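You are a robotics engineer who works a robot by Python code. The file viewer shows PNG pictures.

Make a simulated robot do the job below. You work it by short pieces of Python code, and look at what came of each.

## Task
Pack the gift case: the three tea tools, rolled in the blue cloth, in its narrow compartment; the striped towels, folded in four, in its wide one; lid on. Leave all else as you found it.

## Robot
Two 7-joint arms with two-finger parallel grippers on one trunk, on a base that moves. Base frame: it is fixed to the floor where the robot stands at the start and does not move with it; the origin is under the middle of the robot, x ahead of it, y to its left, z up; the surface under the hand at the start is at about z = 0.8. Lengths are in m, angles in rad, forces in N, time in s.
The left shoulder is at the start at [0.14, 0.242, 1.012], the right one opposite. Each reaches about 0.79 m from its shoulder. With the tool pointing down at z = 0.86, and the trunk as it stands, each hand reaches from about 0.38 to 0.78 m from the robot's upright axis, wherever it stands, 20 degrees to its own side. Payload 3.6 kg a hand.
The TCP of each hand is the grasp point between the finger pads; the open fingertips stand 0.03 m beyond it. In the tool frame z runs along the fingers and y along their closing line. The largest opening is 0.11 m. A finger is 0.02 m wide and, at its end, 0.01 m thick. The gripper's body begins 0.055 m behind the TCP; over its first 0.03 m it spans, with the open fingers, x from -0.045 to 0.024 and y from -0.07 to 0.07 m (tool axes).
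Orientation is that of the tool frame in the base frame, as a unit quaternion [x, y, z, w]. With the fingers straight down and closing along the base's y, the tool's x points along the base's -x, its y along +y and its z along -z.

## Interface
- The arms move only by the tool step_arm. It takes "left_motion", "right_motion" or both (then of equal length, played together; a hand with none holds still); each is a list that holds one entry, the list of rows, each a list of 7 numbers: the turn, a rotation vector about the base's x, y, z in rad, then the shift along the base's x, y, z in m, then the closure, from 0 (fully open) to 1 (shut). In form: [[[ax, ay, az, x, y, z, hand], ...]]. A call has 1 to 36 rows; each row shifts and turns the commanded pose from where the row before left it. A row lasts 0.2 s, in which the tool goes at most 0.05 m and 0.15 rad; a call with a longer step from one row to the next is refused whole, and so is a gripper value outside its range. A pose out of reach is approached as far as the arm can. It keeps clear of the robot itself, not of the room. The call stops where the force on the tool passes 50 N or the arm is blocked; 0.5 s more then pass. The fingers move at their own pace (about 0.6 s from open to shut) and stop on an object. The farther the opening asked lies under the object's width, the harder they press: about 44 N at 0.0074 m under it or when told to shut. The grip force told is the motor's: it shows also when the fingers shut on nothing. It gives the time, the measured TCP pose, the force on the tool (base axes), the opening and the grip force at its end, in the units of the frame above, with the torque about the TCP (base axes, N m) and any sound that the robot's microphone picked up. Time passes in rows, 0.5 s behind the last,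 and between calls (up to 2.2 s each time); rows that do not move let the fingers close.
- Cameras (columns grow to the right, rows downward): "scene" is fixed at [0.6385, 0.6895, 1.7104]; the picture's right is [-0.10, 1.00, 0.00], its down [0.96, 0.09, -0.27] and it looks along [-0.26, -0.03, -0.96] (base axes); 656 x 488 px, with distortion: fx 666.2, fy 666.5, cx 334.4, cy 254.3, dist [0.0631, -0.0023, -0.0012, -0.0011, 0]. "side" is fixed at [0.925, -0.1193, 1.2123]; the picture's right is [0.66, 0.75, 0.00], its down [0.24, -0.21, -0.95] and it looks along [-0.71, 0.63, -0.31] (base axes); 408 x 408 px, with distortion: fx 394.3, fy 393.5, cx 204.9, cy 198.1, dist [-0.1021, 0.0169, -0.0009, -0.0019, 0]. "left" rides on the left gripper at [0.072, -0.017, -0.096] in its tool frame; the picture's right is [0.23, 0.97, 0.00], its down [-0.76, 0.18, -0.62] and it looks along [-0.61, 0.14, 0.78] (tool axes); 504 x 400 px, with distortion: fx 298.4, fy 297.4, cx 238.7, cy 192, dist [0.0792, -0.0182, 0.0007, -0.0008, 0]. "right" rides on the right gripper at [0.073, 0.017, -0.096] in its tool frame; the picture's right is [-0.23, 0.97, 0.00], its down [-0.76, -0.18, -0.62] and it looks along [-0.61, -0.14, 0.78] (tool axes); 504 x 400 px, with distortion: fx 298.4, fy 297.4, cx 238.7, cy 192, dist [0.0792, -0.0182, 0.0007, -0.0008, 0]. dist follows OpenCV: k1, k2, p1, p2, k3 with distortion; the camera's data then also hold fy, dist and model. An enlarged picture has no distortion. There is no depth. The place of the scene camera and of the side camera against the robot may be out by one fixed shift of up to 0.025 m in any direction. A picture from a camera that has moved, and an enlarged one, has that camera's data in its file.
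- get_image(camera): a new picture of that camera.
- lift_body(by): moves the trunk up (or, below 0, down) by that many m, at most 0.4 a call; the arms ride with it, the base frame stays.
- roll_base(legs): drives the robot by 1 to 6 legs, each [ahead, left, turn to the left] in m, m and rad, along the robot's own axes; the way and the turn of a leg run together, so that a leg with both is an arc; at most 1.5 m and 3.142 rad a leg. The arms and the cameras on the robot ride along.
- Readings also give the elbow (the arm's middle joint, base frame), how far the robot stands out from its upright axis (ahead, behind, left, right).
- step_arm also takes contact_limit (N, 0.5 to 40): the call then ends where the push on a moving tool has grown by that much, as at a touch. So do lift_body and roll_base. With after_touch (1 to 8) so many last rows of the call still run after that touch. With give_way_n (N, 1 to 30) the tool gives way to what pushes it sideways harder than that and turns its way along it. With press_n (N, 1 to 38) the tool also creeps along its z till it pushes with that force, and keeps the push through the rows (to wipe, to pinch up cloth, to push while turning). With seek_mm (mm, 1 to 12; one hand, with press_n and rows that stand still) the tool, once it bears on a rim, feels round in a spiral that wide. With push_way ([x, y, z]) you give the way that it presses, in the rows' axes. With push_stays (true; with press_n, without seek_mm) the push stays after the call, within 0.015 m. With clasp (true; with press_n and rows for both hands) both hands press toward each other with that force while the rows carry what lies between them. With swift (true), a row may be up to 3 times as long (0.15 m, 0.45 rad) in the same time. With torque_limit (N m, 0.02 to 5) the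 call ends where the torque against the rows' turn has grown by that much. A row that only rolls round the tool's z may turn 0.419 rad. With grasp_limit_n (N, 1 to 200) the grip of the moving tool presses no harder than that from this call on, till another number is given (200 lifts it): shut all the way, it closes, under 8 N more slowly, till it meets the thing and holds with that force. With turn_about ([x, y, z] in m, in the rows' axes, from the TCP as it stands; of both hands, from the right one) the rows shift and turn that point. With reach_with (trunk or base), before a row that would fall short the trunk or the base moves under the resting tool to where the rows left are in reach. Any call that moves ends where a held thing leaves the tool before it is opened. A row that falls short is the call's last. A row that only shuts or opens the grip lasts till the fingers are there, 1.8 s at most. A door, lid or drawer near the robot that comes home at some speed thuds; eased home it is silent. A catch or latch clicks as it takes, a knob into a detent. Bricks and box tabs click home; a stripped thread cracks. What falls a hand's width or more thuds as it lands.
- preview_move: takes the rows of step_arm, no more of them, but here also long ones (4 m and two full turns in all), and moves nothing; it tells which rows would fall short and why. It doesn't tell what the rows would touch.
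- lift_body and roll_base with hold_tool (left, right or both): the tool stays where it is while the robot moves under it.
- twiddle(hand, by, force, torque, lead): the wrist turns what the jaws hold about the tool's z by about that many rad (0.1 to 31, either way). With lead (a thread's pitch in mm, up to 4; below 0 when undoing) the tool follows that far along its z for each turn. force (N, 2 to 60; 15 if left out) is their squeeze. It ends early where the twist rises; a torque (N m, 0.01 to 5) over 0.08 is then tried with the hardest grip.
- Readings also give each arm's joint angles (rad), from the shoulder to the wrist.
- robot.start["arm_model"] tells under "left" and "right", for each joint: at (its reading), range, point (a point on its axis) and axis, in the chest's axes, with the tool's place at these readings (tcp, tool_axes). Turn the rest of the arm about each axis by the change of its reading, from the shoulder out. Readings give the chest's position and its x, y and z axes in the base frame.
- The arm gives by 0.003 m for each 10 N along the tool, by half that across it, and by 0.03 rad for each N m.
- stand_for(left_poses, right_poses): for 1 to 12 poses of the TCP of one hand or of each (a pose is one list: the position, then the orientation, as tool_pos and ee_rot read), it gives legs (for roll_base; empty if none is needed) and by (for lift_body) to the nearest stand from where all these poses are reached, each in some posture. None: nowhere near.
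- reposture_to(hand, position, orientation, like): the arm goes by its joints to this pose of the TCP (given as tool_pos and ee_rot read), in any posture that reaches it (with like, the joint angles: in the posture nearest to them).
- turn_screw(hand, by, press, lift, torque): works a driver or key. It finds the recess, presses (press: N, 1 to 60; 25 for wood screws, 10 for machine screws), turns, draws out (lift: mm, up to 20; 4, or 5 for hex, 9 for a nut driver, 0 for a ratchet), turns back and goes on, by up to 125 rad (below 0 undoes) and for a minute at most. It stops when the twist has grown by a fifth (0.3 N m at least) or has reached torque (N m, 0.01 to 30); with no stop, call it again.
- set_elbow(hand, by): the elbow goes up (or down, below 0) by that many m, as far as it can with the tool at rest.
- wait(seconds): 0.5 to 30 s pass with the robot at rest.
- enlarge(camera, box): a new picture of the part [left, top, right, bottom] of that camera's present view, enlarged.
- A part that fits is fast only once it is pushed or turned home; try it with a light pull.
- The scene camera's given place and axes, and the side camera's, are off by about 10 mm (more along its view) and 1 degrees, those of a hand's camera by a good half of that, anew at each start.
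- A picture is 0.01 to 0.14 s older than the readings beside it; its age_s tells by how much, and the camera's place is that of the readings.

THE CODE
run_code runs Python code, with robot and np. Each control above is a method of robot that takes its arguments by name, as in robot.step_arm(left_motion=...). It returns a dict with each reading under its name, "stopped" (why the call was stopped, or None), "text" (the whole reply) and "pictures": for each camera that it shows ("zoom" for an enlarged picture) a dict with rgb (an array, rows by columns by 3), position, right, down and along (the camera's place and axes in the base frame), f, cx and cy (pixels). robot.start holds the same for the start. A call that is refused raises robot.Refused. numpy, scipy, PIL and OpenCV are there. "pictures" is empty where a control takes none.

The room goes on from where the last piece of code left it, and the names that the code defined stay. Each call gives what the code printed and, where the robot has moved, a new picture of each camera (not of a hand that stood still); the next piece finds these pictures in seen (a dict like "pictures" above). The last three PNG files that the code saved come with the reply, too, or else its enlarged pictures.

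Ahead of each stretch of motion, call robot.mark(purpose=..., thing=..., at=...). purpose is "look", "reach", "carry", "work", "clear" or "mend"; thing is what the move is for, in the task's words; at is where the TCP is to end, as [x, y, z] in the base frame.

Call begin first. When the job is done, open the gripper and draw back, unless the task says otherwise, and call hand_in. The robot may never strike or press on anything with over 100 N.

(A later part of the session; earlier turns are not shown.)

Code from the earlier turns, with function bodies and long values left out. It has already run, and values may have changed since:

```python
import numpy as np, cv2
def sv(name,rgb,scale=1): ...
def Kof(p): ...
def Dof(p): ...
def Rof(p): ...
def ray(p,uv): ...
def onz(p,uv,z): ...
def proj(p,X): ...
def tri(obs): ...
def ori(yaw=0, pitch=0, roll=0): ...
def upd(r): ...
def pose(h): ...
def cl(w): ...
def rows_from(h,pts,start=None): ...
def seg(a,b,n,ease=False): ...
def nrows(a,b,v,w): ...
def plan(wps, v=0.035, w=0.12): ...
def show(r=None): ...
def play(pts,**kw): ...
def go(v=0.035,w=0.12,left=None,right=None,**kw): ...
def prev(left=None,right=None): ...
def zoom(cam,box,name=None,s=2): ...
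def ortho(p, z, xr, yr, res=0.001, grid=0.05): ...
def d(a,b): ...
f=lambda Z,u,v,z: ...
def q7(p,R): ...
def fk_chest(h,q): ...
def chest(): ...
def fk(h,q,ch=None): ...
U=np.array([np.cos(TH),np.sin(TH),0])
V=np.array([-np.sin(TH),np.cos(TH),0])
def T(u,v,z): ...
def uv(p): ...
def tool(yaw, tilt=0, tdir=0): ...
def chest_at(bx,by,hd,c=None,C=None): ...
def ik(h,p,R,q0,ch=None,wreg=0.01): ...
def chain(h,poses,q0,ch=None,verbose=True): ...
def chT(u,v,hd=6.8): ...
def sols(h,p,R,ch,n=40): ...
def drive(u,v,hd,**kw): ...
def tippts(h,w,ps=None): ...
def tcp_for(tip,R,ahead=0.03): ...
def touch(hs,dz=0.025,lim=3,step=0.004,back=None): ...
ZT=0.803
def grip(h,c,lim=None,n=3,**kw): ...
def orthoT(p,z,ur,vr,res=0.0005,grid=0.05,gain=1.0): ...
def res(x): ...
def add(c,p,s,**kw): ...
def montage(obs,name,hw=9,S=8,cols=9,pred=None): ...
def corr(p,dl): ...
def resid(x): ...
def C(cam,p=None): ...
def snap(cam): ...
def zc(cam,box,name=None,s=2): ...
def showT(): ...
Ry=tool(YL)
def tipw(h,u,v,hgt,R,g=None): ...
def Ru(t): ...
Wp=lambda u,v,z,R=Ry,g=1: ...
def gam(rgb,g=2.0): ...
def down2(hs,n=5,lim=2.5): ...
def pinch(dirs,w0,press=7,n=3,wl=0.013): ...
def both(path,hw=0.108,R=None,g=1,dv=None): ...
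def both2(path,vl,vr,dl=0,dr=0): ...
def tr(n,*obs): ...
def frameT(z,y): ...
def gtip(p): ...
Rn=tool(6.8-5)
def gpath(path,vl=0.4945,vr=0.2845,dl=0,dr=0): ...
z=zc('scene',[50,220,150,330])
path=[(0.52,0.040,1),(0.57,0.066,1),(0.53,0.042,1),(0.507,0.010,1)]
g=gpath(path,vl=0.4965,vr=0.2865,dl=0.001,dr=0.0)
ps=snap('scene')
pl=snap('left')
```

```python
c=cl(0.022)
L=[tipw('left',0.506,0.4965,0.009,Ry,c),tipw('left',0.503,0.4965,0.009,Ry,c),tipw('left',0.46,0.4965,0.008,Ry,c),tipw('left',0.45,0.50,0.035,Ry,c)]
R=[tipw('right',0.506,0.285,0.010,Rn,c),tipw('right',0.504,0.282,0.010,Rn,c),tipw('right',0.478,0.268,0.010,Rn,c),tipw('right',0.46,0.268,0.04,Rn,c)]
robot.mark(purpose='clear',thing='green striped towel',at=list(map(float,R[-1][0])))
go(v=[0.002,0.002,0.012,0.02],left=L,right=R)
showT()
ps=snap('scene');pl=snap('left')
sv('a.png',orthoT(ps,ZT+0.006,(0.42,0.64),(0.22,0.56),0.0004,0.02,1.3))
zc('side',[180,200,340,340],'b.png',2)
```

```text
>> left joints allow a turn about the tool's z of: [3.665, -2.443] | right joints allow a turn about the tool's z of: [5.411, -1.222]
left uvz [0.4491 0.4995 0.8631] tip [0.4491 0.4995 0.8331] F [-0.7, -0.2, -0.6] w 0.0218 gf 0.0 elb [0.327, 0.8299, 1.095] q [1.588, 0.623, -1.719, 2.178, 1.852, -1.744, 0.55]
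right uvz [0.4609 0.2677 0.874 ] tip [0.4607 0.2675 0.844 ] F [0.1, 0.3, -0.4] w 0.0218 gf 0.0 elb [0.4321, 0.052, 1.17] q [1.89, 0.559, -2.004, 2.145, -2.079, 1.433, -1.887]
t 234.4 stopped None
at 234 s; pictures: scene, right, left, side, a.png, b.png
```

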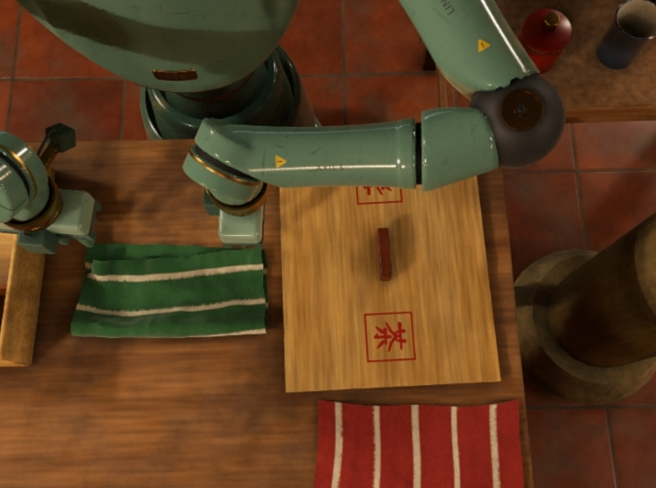

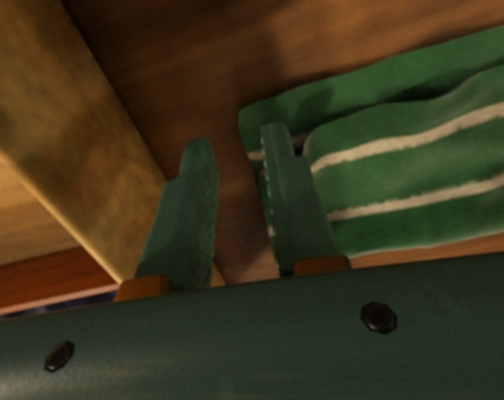

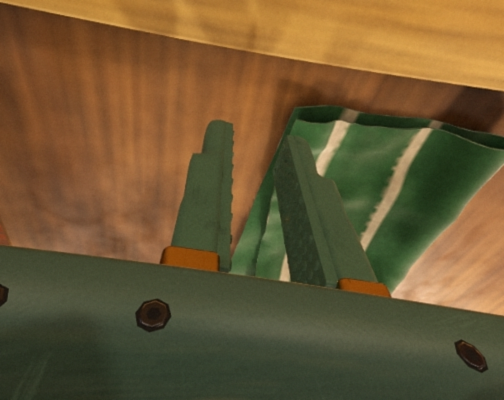

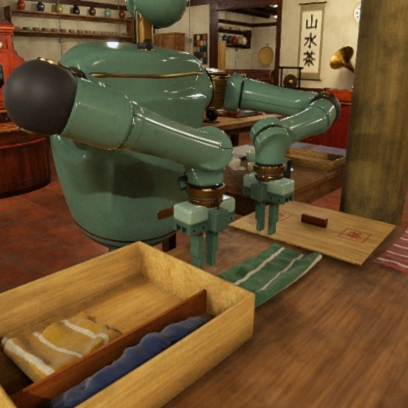

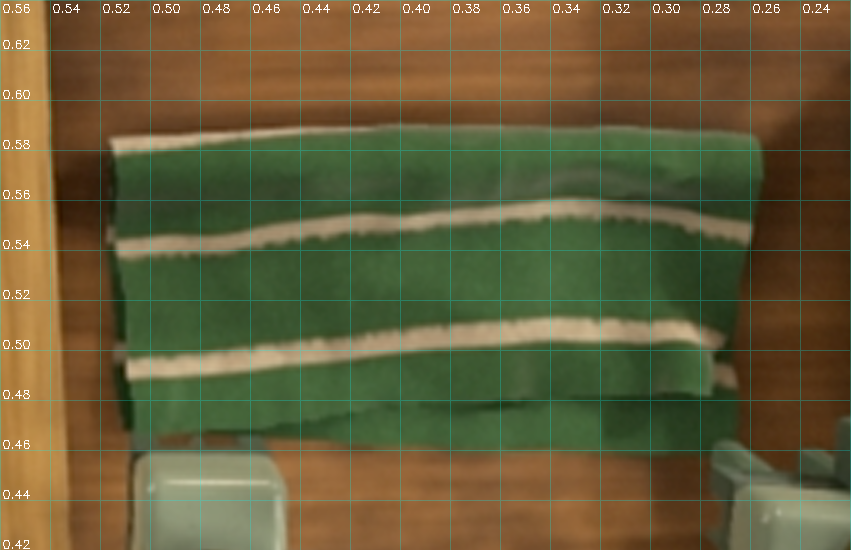

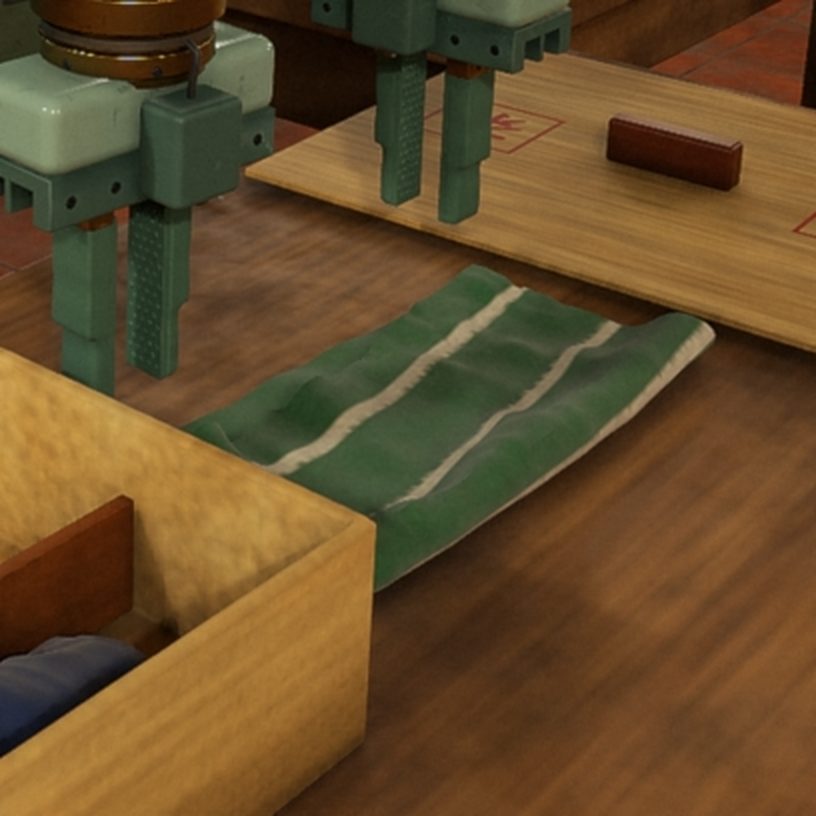

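```python
Re2=tool(8.8,3,-81.2)
L=[tipw('left',0.46,0.58,0.09,Ry,cl(0.03)),tipw('left',0.50,0.72,0.14,Ry,cl(0.03)),tipw('left',0.51,0.74,0.14,Ry,cl(0.03))]
R=[tipw('right',0.48,0.31,0.06,Rn,cl(0.04)),tipw('right',0.52,0.46,0.055,Re2,cl(0.04)),tipw('right',0.527,0.4995,0.035,Re2,cl(0.04))]
prev(left=L,right=R)
robot.mark(purpose='reach',thing='green striped towel',at=list(map(float,tipw('right',0.527,0.4995,0.0,Re2)[0])))
go(v=[0.03,0.03,0.02],left=L,right=R)
showT()
pr=snap('right')
sv('a.png',orthoT(pr,ZT+0.002,(0.45,0.61),(0.44,0.58),0.0002,0.01,1.3))
zc('side',[230,220,350,320],'b.png',2)
```

```text
every row is in reach
>> left joints allow a turn about the tool's z of: [2.967, -3.316] | right joints allow a turn about the tool's z of: [5.585, -0.698]
left uvz [0.5106 0.7402 0.9679] tip [0.5106 0.7402 0.9379] F [-0.7, 0.2, -0.3] w 0.0308 gf 0.1 elb [0.169, 0.9409, 1.1472] q [1.756, 1.26, -1.529, 2.011, 2.232, -1.963, -0.182]
right uvz [0.5266 0.5012 0.8686] tip [0.5268 0.4997 0.8386] F [-0.2, 0.0, -0.6] w 0.0398 gf 0.1 elb [0.4221, 0.2961, 1.146] q [1.789, -0.239, -1.923, 1.208, -1.873, 1.543, -2.206]
t 237.9 stopped None
at 238 s; pictures: scene, right, left, side, a.png, b.png
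```

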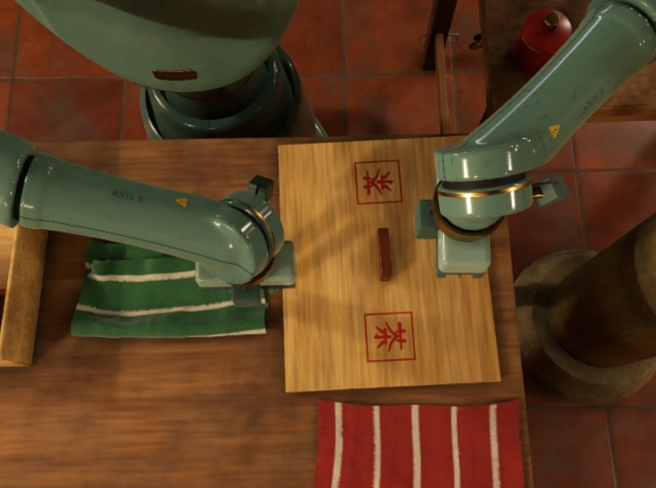

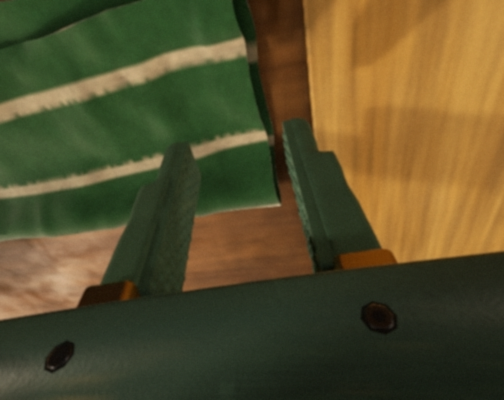

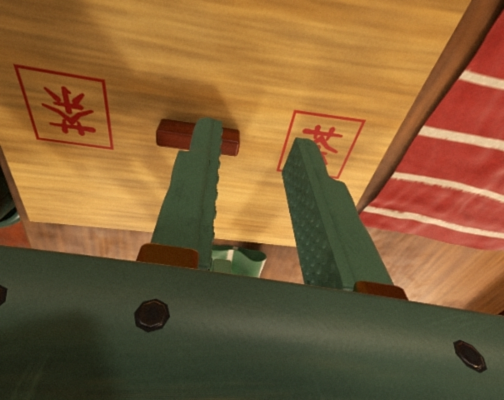

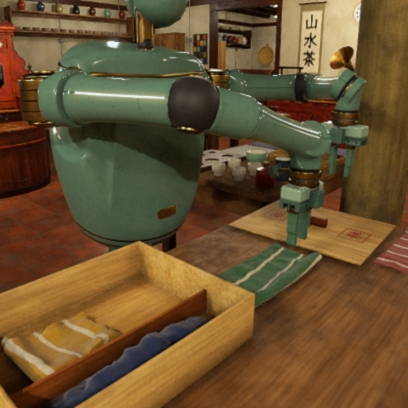

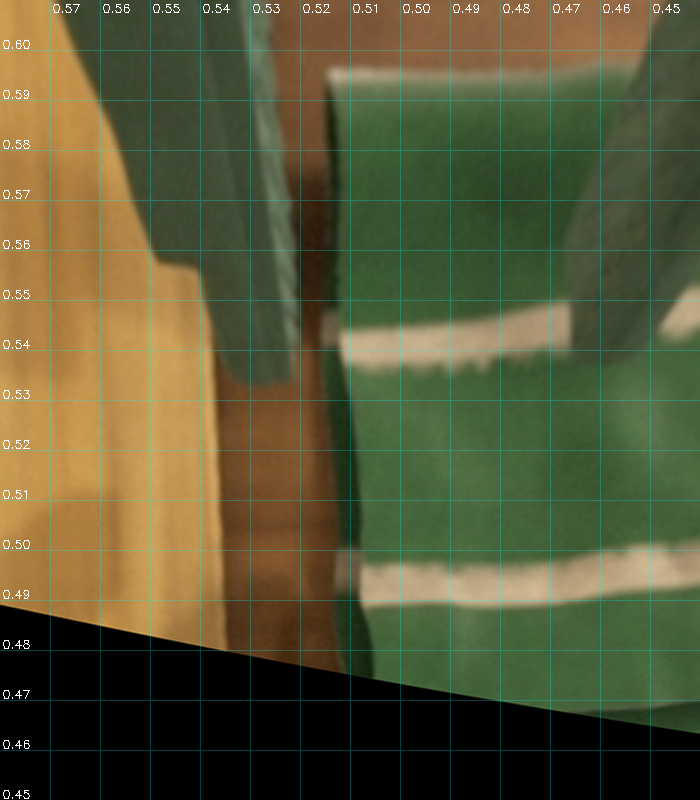

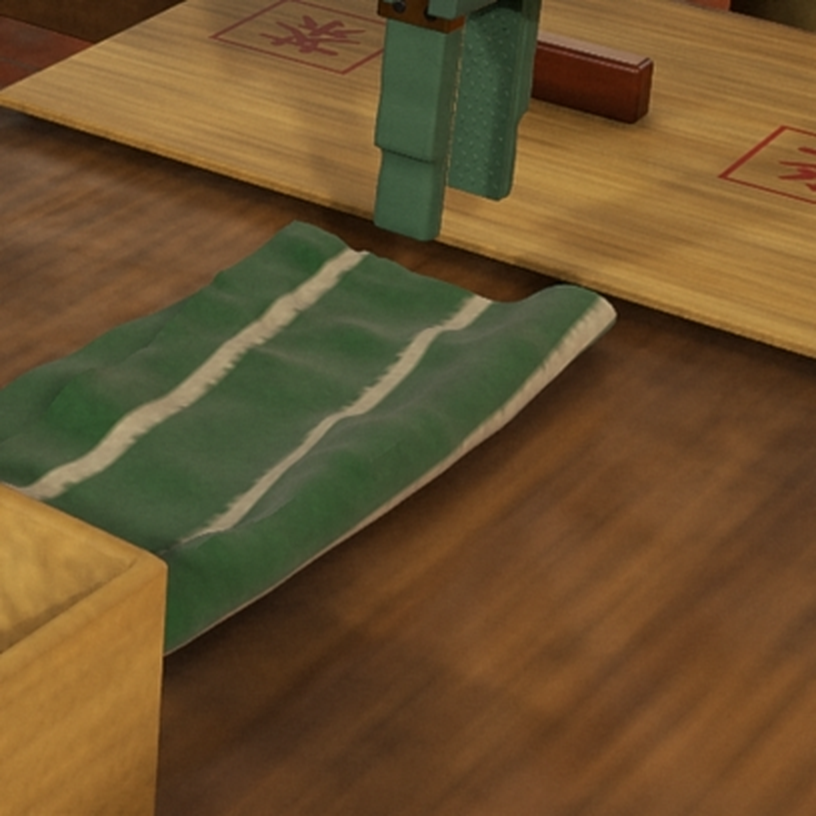

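```python
go(v=0.015,right=[tipw('right',0.529,0.498,0.008,Re2,cl(0.04))])
down2(['right'],n=6)
showT()
pinch({'right':-V},0.04,press=8,n=4,wl=0.016)
showT()
z=zc('right',[150,60,350,220]);sv('a.png',gam(z['rgb'],1.6),1.6)
zc('side',[230,220,350,320],'b.png',2)
```

```text
>> right joints allow a turn about the tool's z of: [5.585, -0.698]
touch
left uvz [0.5104 0.7402 0.968 ] tip [0.5105 0.7401 0.938 ] F [-0.6, 0.2, -0.2] w 0.0308 gf 0.1 elb [0.169, 0.9409, 1.1472] q [1.756, 1.26, -1.529, 2.011, 2.232, -1.963, -0.182]
right uvz [0.5293 0.4998 0.8338] tip [0.5292 0.4983 0.8038] F [-0.2, 0.3, 0.7] w 0.0402 gf 0.3 elb [0.419, 0.3, 1.1221] q [1.714, -0.257, -1.962, 1.143, -1.885, 1.494, -2.22]
t 240.5 stopped stopped in row 6 (right hand): the force on the tool changed by as much as was asked; the commanded pose now lies on the row's line, as far along as the tool got
pinch {'right': (0.0074, 36.8, 8.1)} None
left uvz [0.5101 0.7402 0.9682] tip [0.5102 0.7402 0.9382] F [-0.5, -0.1, -0.5] w 0.0308 gf 0.2 elb [0.169, 0.9409, 1.1472] q [1.756, 1.26, -1.529, 2.011, 2.231, -1.963, -0.182]
right uvz [0.5291 0.4822 0.8335] tip [0.5292 0.4807 0.8035] F [-0.8, 1.4, 8.1] w 0.0074 gf 36.8 elb [0.4271, 0.2832, 1.1269] q [1.73, -0.197, -1.969, 1.227, -1.895, 1.477, -2.19]
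t 242.9 stopped None
at 243 s; pictures: scene, right, side, a.png, b.png
```

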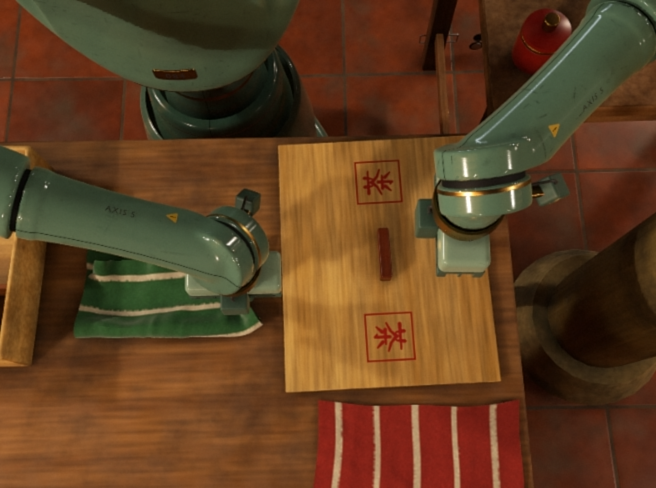

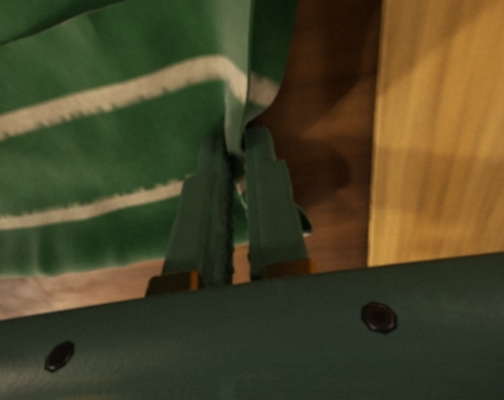

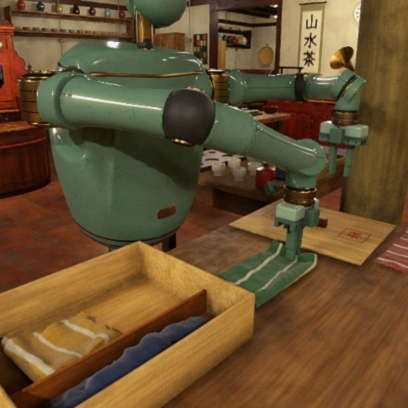

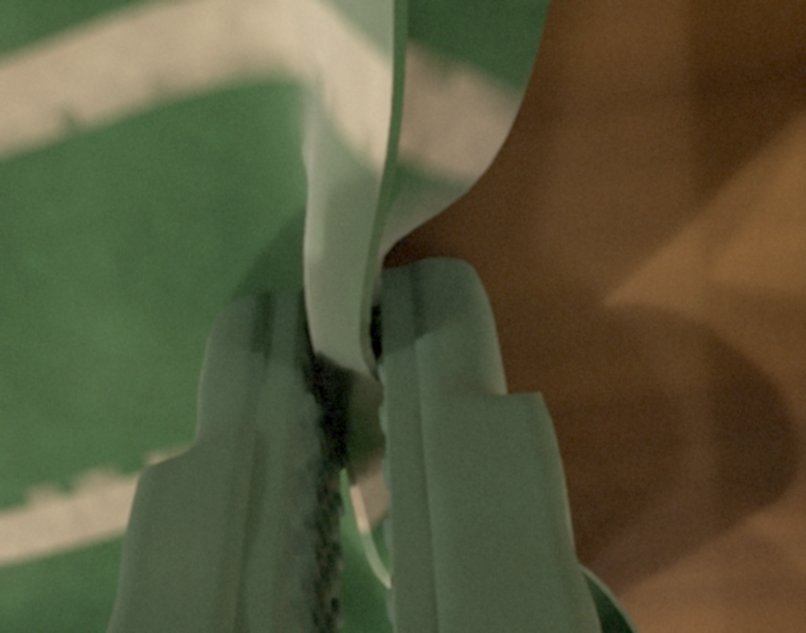

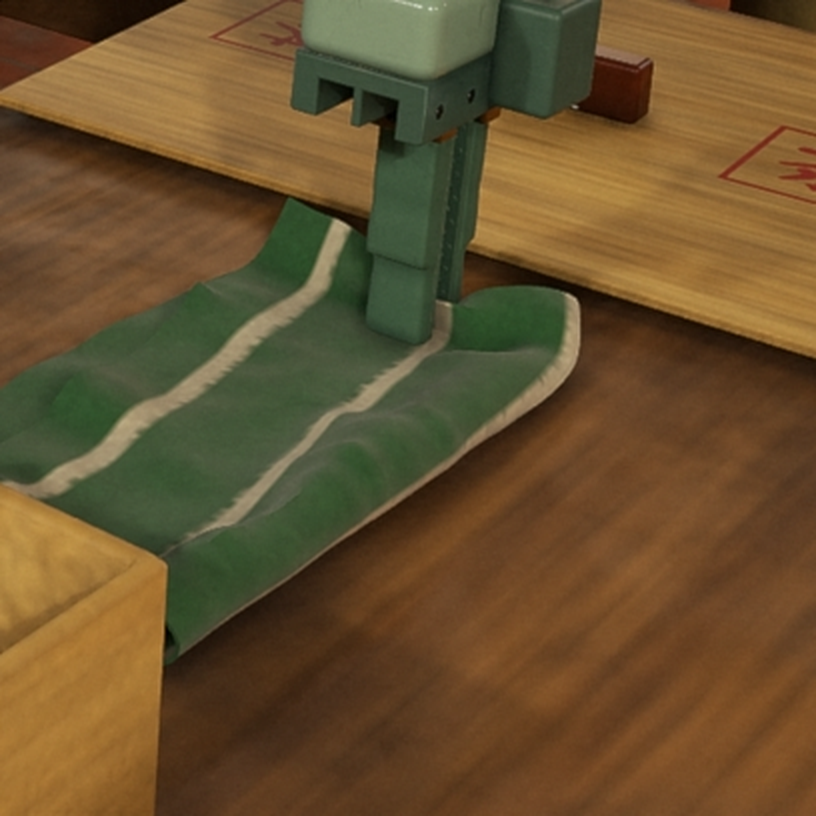

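```python
Rc2=tool(7.8)
robot.mark(purpose='carry',thing='green striped towel',at=list(map(float,Wp(0.436,0.155,1.04,Rc2)[0])))
go(v=0.02,right=[tipw('right',0.529,0.476,0.02,Re2,1),tipw('right',0.529,0.45,0.075,Rc2,1)])
showT()
z=zc('right',[120,30,380,240]);sv('a.png',gam(z['rgb'],1.6),1.6)
zc('side',[200,200,340,320],'b.png',2)
```

```text
>> right joints allow a turn about the tool's z of: [5.585, -0.873]
left uvz [0.5106 0.7402 0.9679] tip [0.5107 0.7402 0.9379] F [-0.6, -0.1, -0.6] w 0.0308 gf 0.0 elb [0.169, 0.9409, 1.1472] q [1.756, 1.262, -1.529, 2.011, 2.232, -1.963, -0.182]
right uvz [0.5286 0.4489 0.9055] tip [0.5285 0.449  0.8755] F [0.1, 0.2, -0.8] w 0.0059 gf 30.2 elb [0.4431, 0.2311, 1.176] q [1.88, -0.017, -1.881, 1.477, -1.847, 1.51, -2.15]
t 244.6 stopped None
at 245 s; pictures: scene, right, side, a.png, b.png
```

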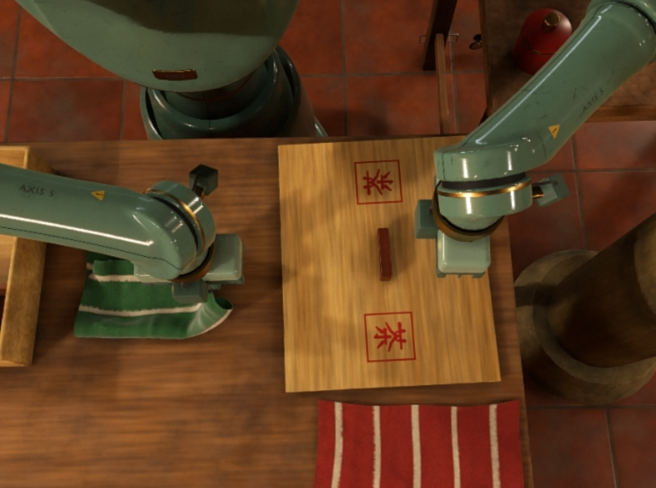

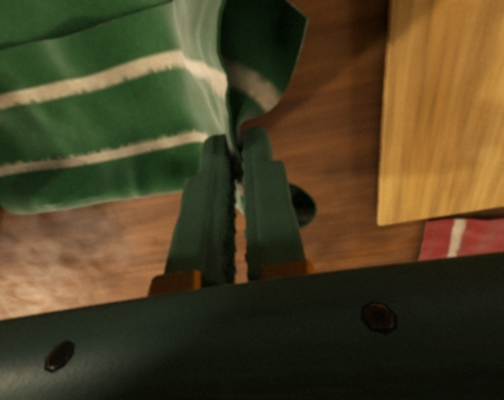

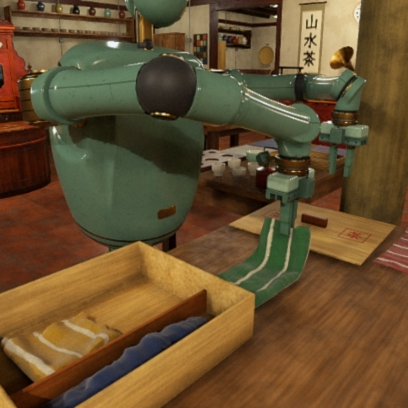

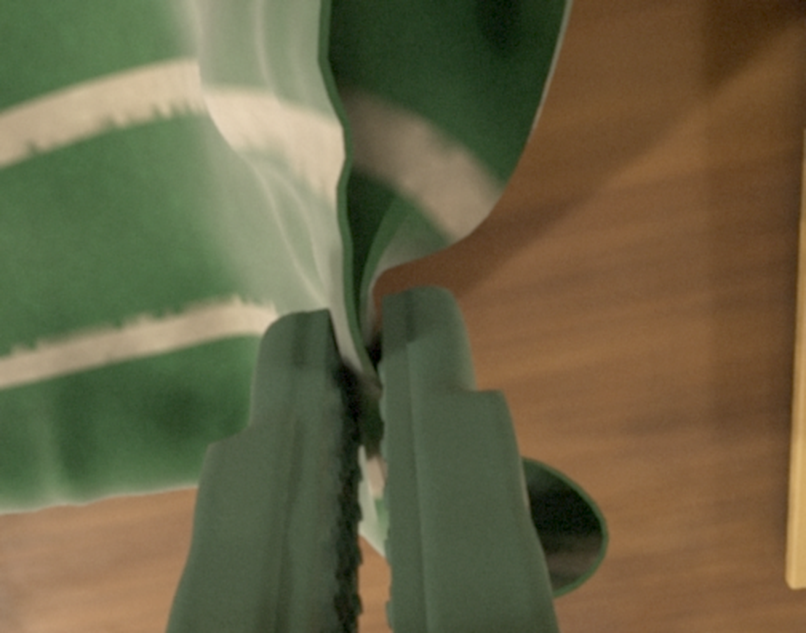

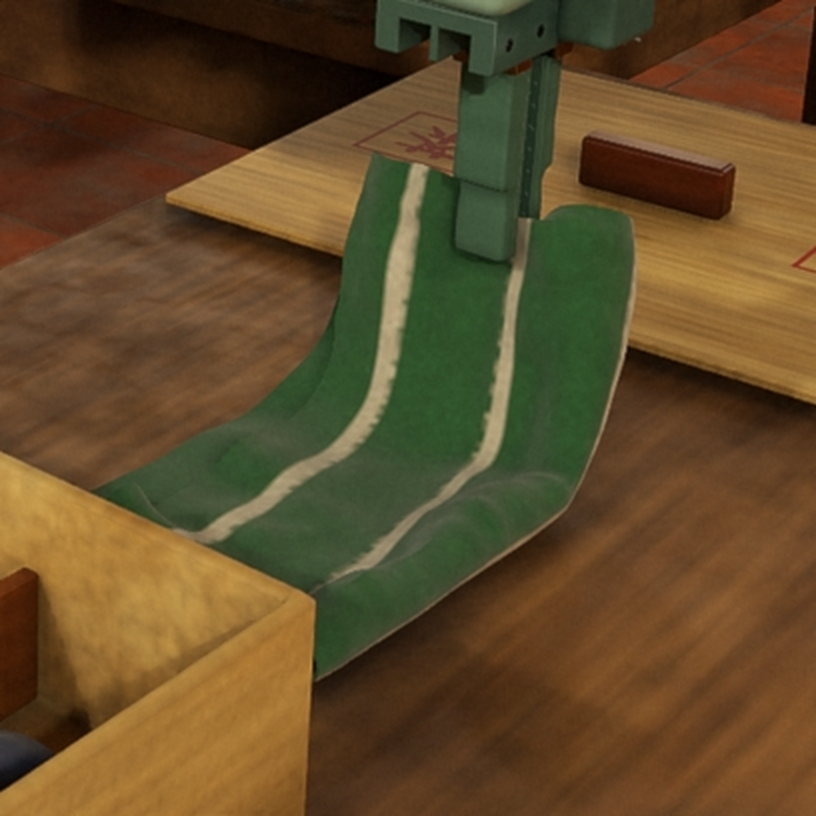

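```python
go(v=[0.025,0.025,0.02],right=[Wp(0.52,0.35,1.02,Rc2),Wp(0.49,0.29,1.135,Rc2),Wp(0.436,0.155,1.135,Rc2)])
showT()
zs=zc('side',[60,60,260,330],'a.png',2)
pr=snap('right');sv('b.png',gam(pr['rgb'],1.4),1.8)
```

```text
>> right joints allow a turn about the tool's z of: [5.76, -0.175]
left uvz [0.5106 0.7401 0.968 ] tip [0.5107 0.7401 0.938 ] F [-0.5, -0.3, -0.1] w 0.0308 gf 0.1 elb [0.169, 0.9409, 1.1472] q [1.756, 1.262, -1.529, 2.011, 2.232, -1.963, -0.182]
right uvz [0.436  0.1551 1.1659] tip [0.436  0.1549 1.1359] F [-0.2, 0.2, -0.7] w 0.0059 gf 30.2 elb [0.308, -0.057, 1.296] q [2.602, 0.942, -1.812, 2.101, -1.66, 2.135, -2.747]
t 250.0 stopped None
at 250 s; pictures: scene, right, side, a.png, b.png
```

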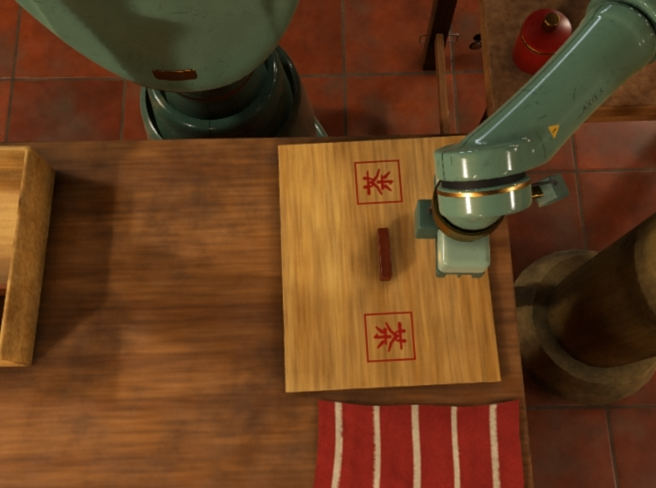

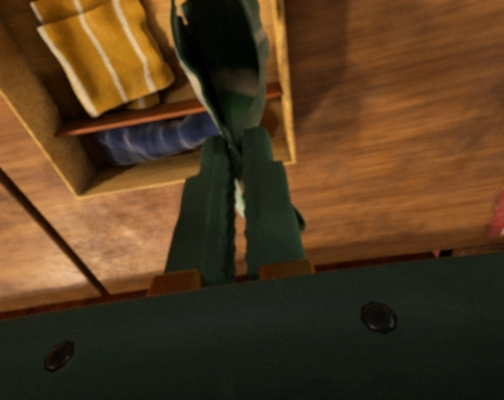

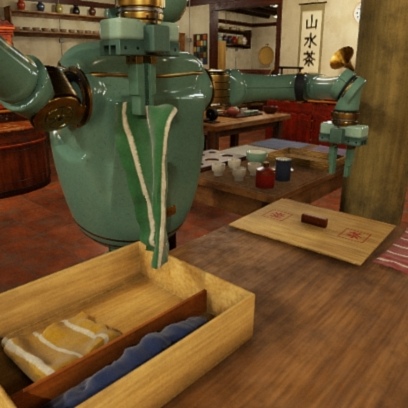

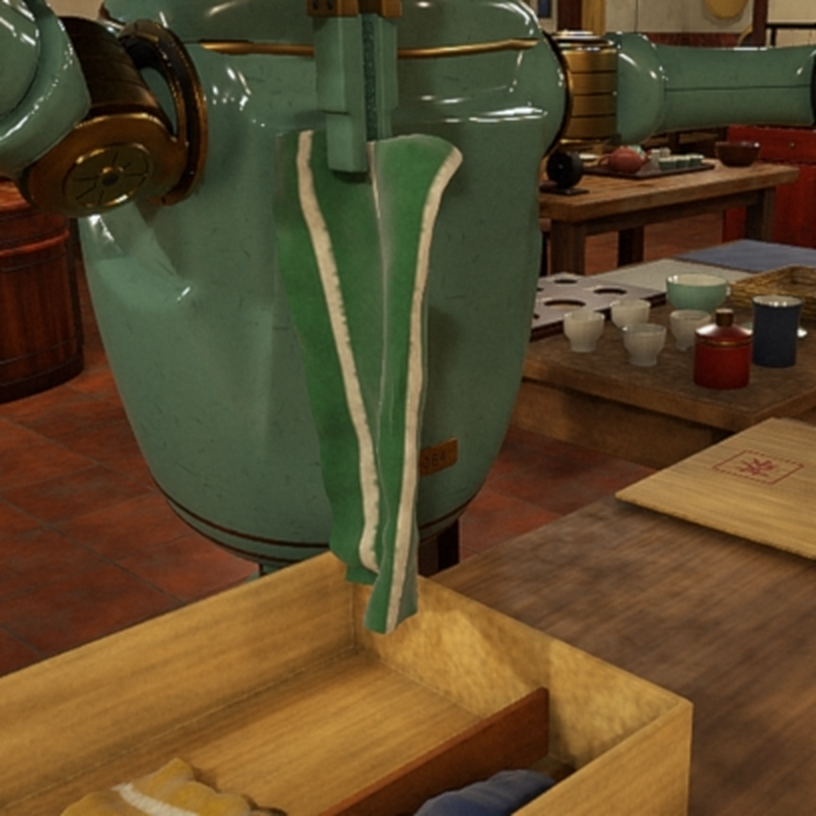

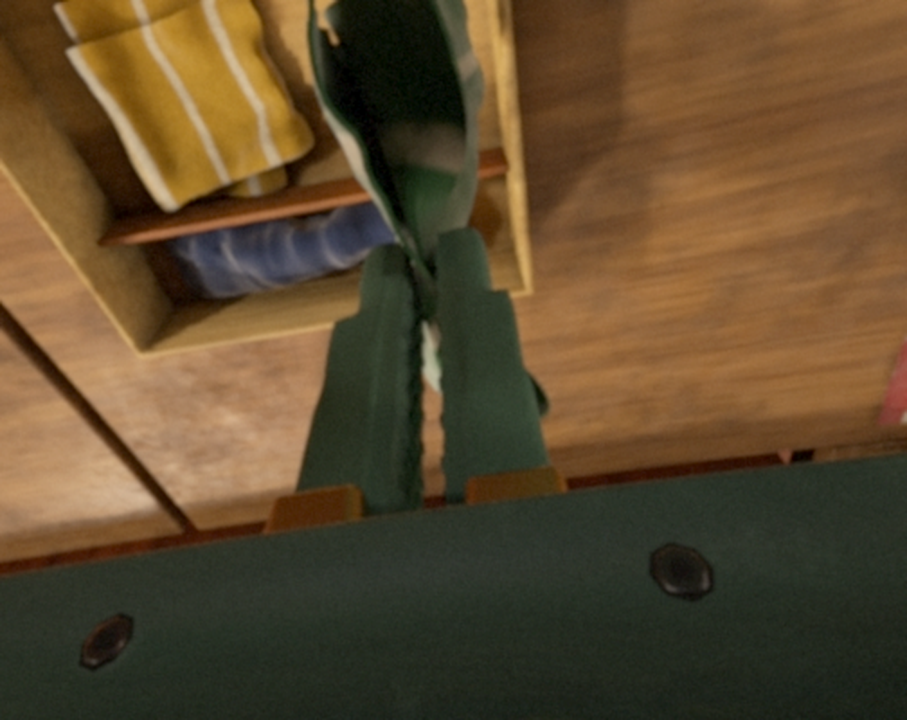

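```python
z=zc('right',[140,0,310,150]);sv('a.png',gam(z['rgb'],2.4),2)
z2=zc('side',[120,190,200,280]);sv('b.png',gam(z2['rgb'],1.3),2)
```

```text
at 252 s; pictures: a.png, b.png
```

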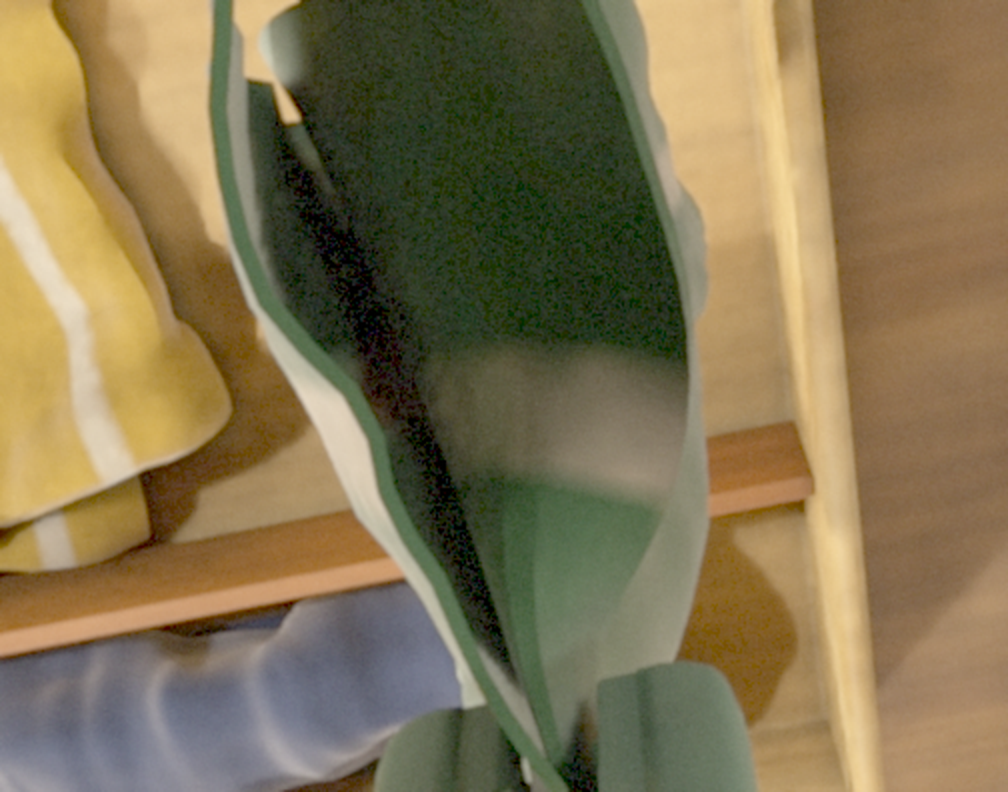

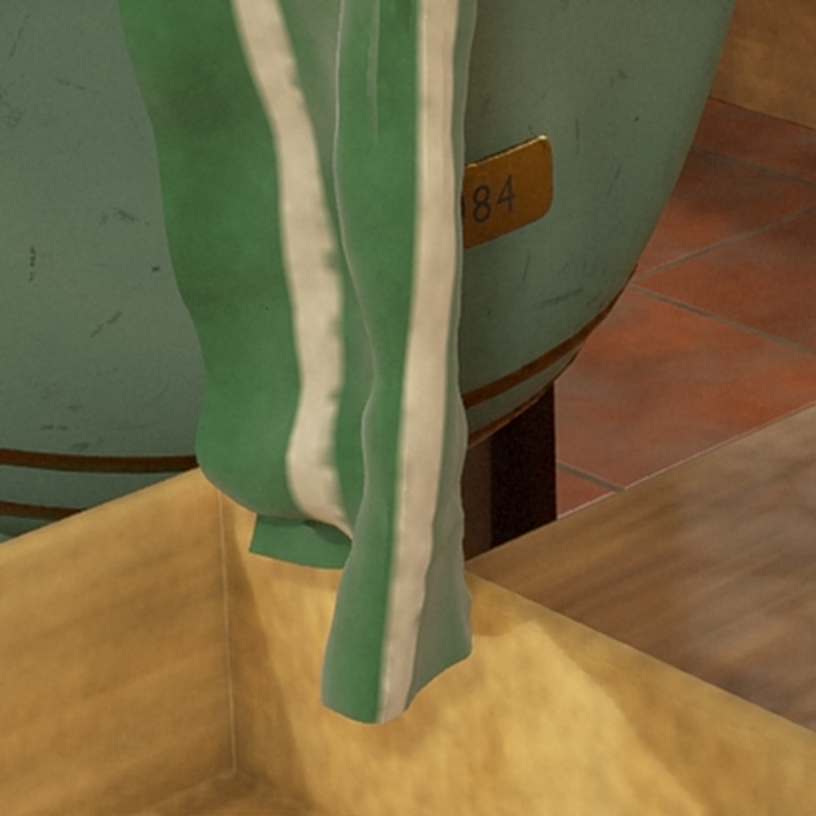

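```python
def onv(p,px,v0=None,u0=None):
    d=ray(p,np.array(px,float).reshape(1,2))[0];o=np.array(p['position'])
    t=((v0-o@V)/(d@V)) if v0 is not None else ((u0-o@U)/(d@U))
    return uv(o+d*t)
for px,v0 in(((380,722),0.135),((470,650),0.16),((250,552),0.16),((200,465),0.155)):
    print(onv(z2,np.array(px)/2,v0))
```

```text
[0.4777 0.135  0.8971]
[0.4742 0.16   0.9006]
[0.4101 0.16   0.8991]
[0.4023 0.155  0.917 ]
at 252 s; pictures: none, as the robot has not moved
```

```python
sv('c.png',orthoT(pr,0.825,(0.33,0.63),(-0.15,0.22),0.0005,0.05,1.3))
R=[Wp(0.426,0.085,1.09,Rc2),Wp(0.426,0.075,1.052,Rc2),Wp(0.426,0.10,1.026,Rc2),Wp(0.426,0.198,0.922,Rc2)]
prev(right=R)
robot.mark(purpose='work',thing='green striped towel',at=list(map(float,R[-1][0])))
go(v=[0.025,0.015,0.015,0.018],right=R)
showT()
zs=zc('side',[40,200,260,380],'a.png',2)
pr=snap('right');sv('b.png',orthoT(pr,0.813,(0.33,0.55),(-0.02,0.22),0.0003,0.02,1.5))
```

```text
every row is in reach
>> right joints allow a turn about the tool's z of: [5.76, -0.873]
left uvz [0.5106 0.7399 0.968 ] tip [0.5106 0.7399 0.938 ] F [-0.6, -0.4, -0.3] w 0.0308 gf 0.1 elb [0.169, 0.9409, 1.1472] q [1.754, 1.26, -1.531, 2.011, 2.231, -1.962, -0.183]
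right uvz [0.4269 0.1984 0.9512] tip [0.4269 0.1987 0.9212] F [-0.4, 0.5, -0.6] w 0.0059 gf 30.8 elb [0.376, -0.035, 1.2081] q [2.086, 0.876, -1.953, 2.393, -1.984, 1.58, -2.155]
t 256.2 stopped None
at 256 s; pictures: scene, right, side, c.png, a.png, b.png
```

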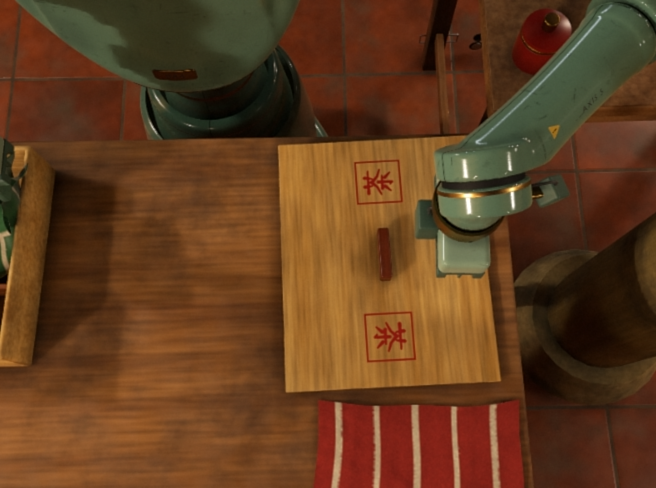

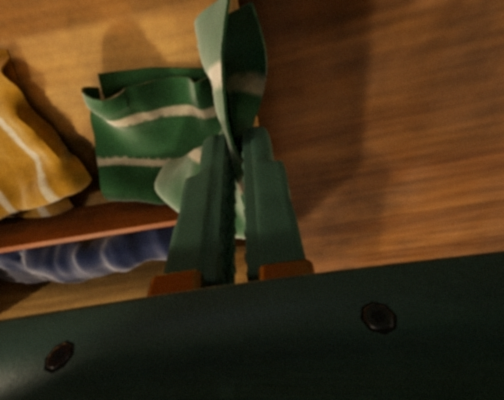

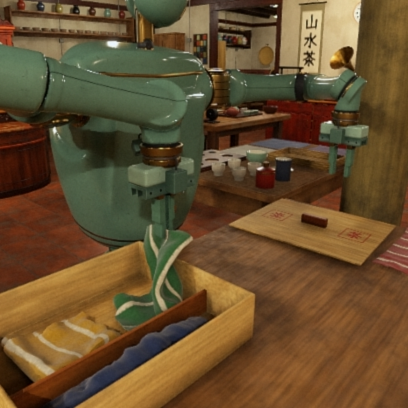

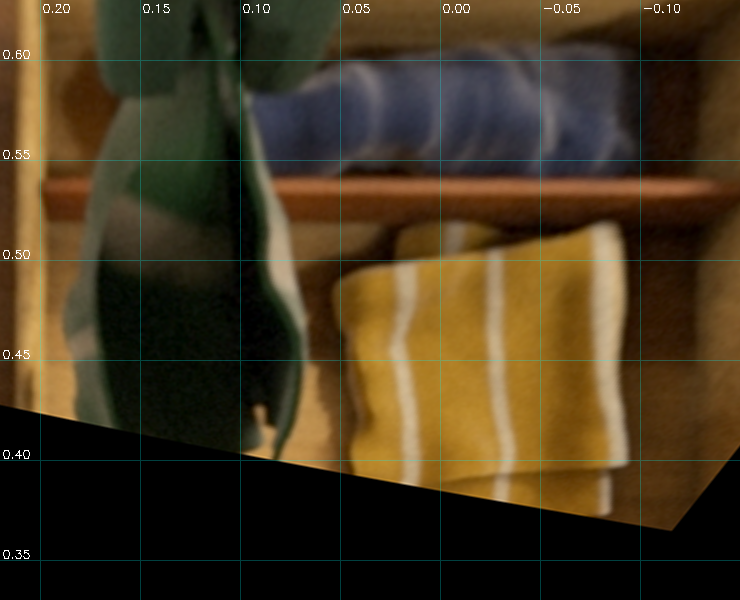

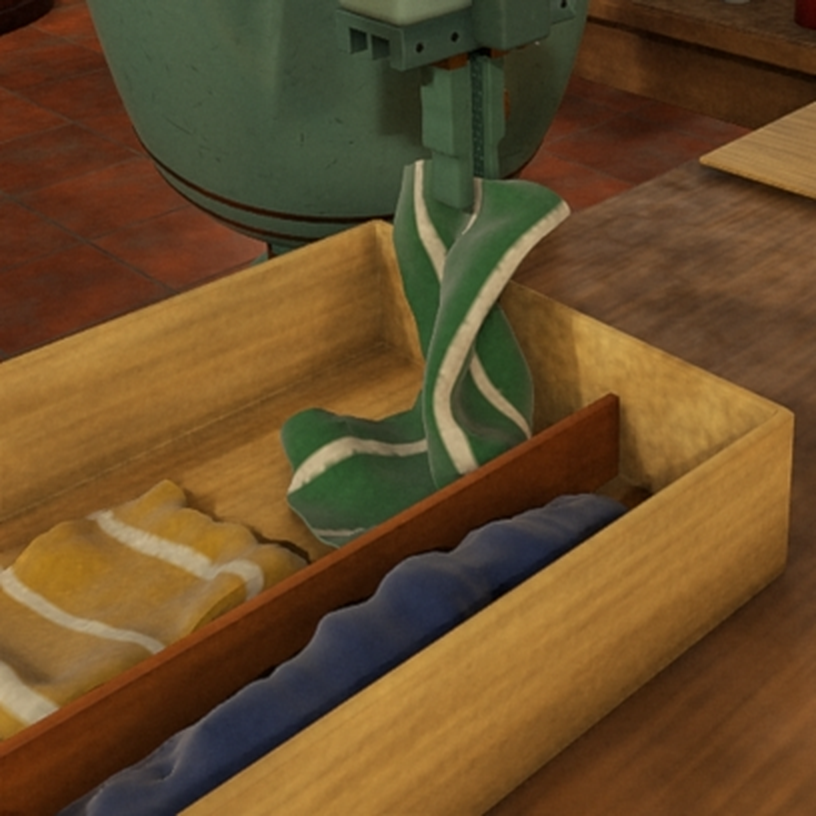

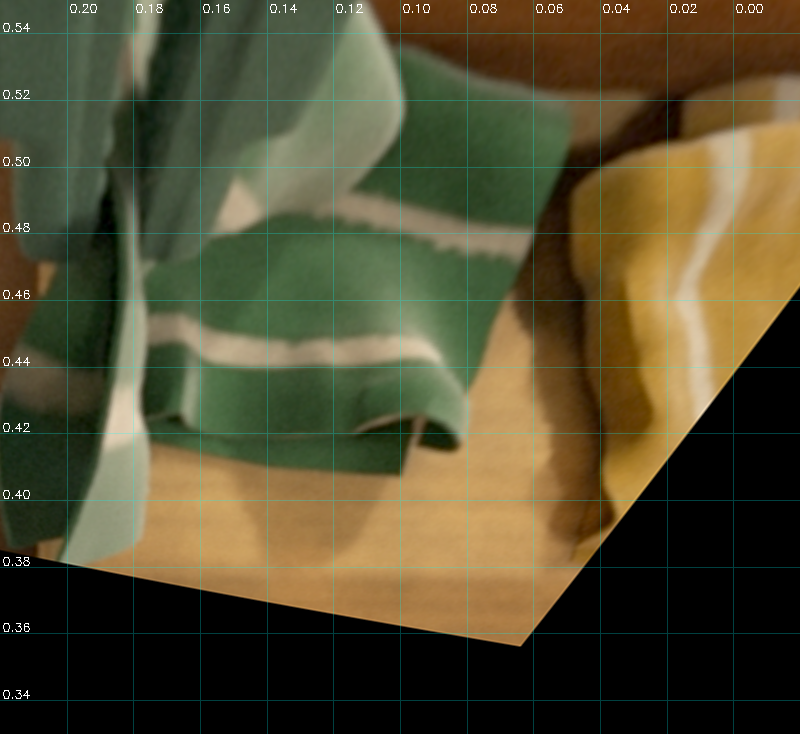

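```python
Rc3=tool(7.8+13)
R=[Wp(0.415,0.15,0.985,Rc2),Wp(0.392,0.095,1.046,Rc3)]
prev(right=R)
robot.mark(purpose='mend',thing='green striped towel',at=list(map(float,R[-1][0])))
go(v=[0.02,0.015],right=R)
showT()
zs=zc('side',[20,120,240,360],'a.png',2)
pr=snap('right');sv('b.png',gam(pr['rgb'],1.6),1.8)
```

```text
every row is in reach
>> right joints allow a turn about the tool's z of: [5.934, 0.0]
left uvz [0.5105 0.7401 0.968 ] tip [0.5106 0.74   0.938 ] F [-0.4, -0.6, -0.3] w 0.0308 gf 0.0 elb [0.169, 0.9409, 1.1472] q [1.754, 1.26, -1.531, 2.009, 2.231, -1.962, -0.183]
right uvz [0.3913 0.0946 1.0769] tip [0.3913 0.0945 1.0469] F [-0.2, 0.2, -0.8] w 0.0059 gf 30.6 elb [0.2601, -0.1191, 1.22] q [2.543, 1.288, -1.911, 2.419, -1.834, 2.098, -2.979]
t 258.8 stopped None
at 259 s; pictures: scene, right, side, a.png, b.png
```

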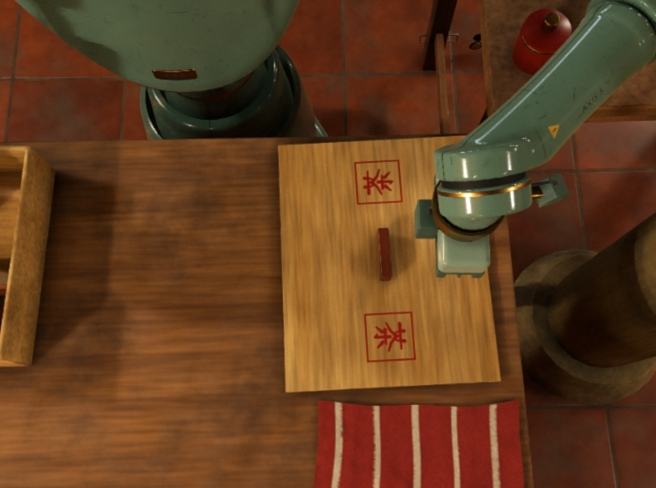

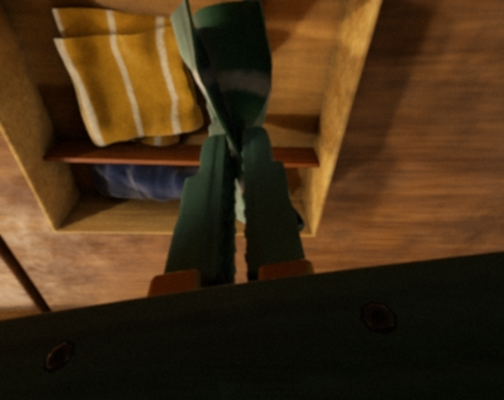

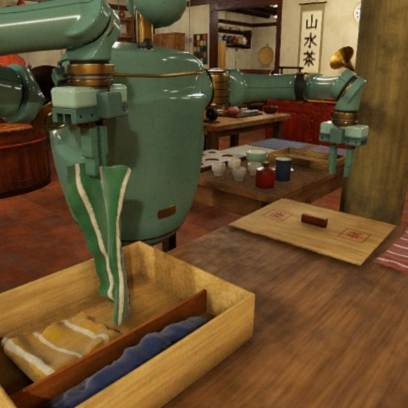

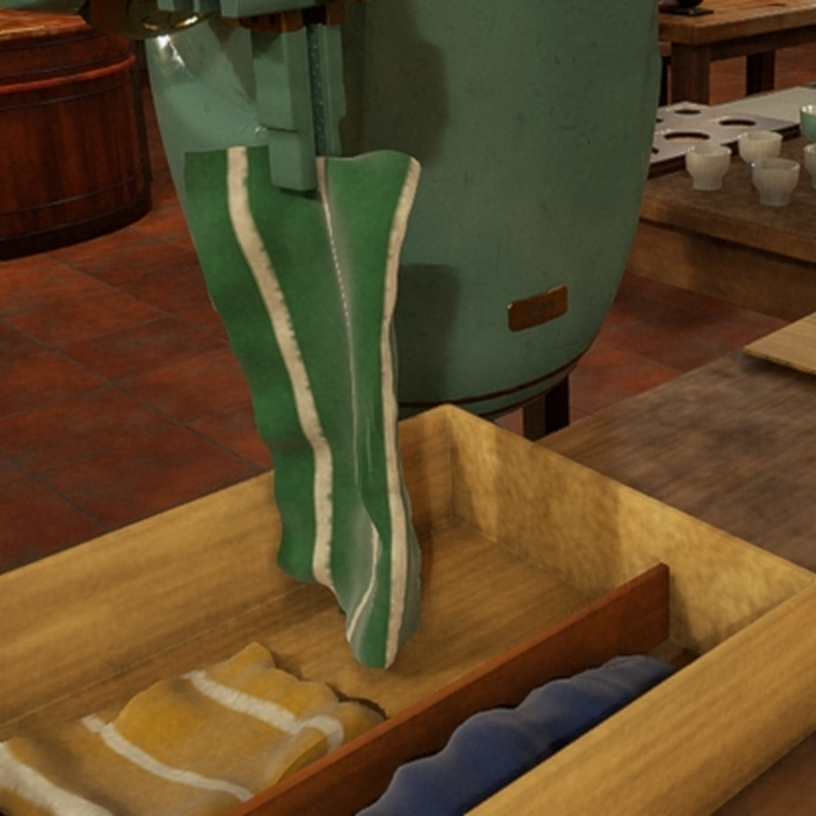

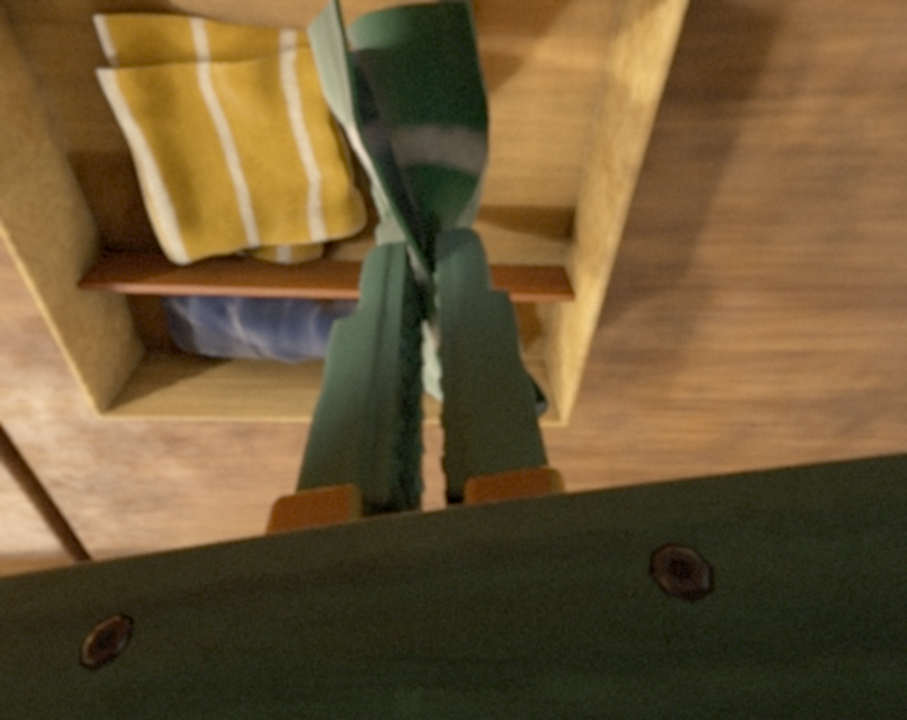

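```python
for px in((385,667),(417,630),(347,645),(330,590),(282,570)):
    print(px,uv(onz(zs,np.array(px)/2,0.813)),uv(onz(zs,np.array(px)/2,0.83)))
z2=zc('side',[80,260,150,340]);sv('b.png',gam(z2['rgb'],1.4),2)
z=zc('right',[160,0,290,140]);sv('a.png',gam(z['rgb'],2.0),2)
```

```text
(385, 667) [0.4455 0.0803 0.813 ] [0.4656 0.067  0.83  ]
(417, 630) [0.4318 0.1104 0.813 ] [0.4526 0.0959 0.83  ]
(347, 645) [0.4161 0.0781 0.813 ] [0.4375 0.0649 0.83  ]
(330, 590) [0.3667 0.101  0.813 ] [0.3902 0.0868 0.83  ]
(282, 570) [0.3296 0.0941 0.813 ] [0.3547 0.0802 0.83  ]
at 260 s; pictures: b.png, a.png
```

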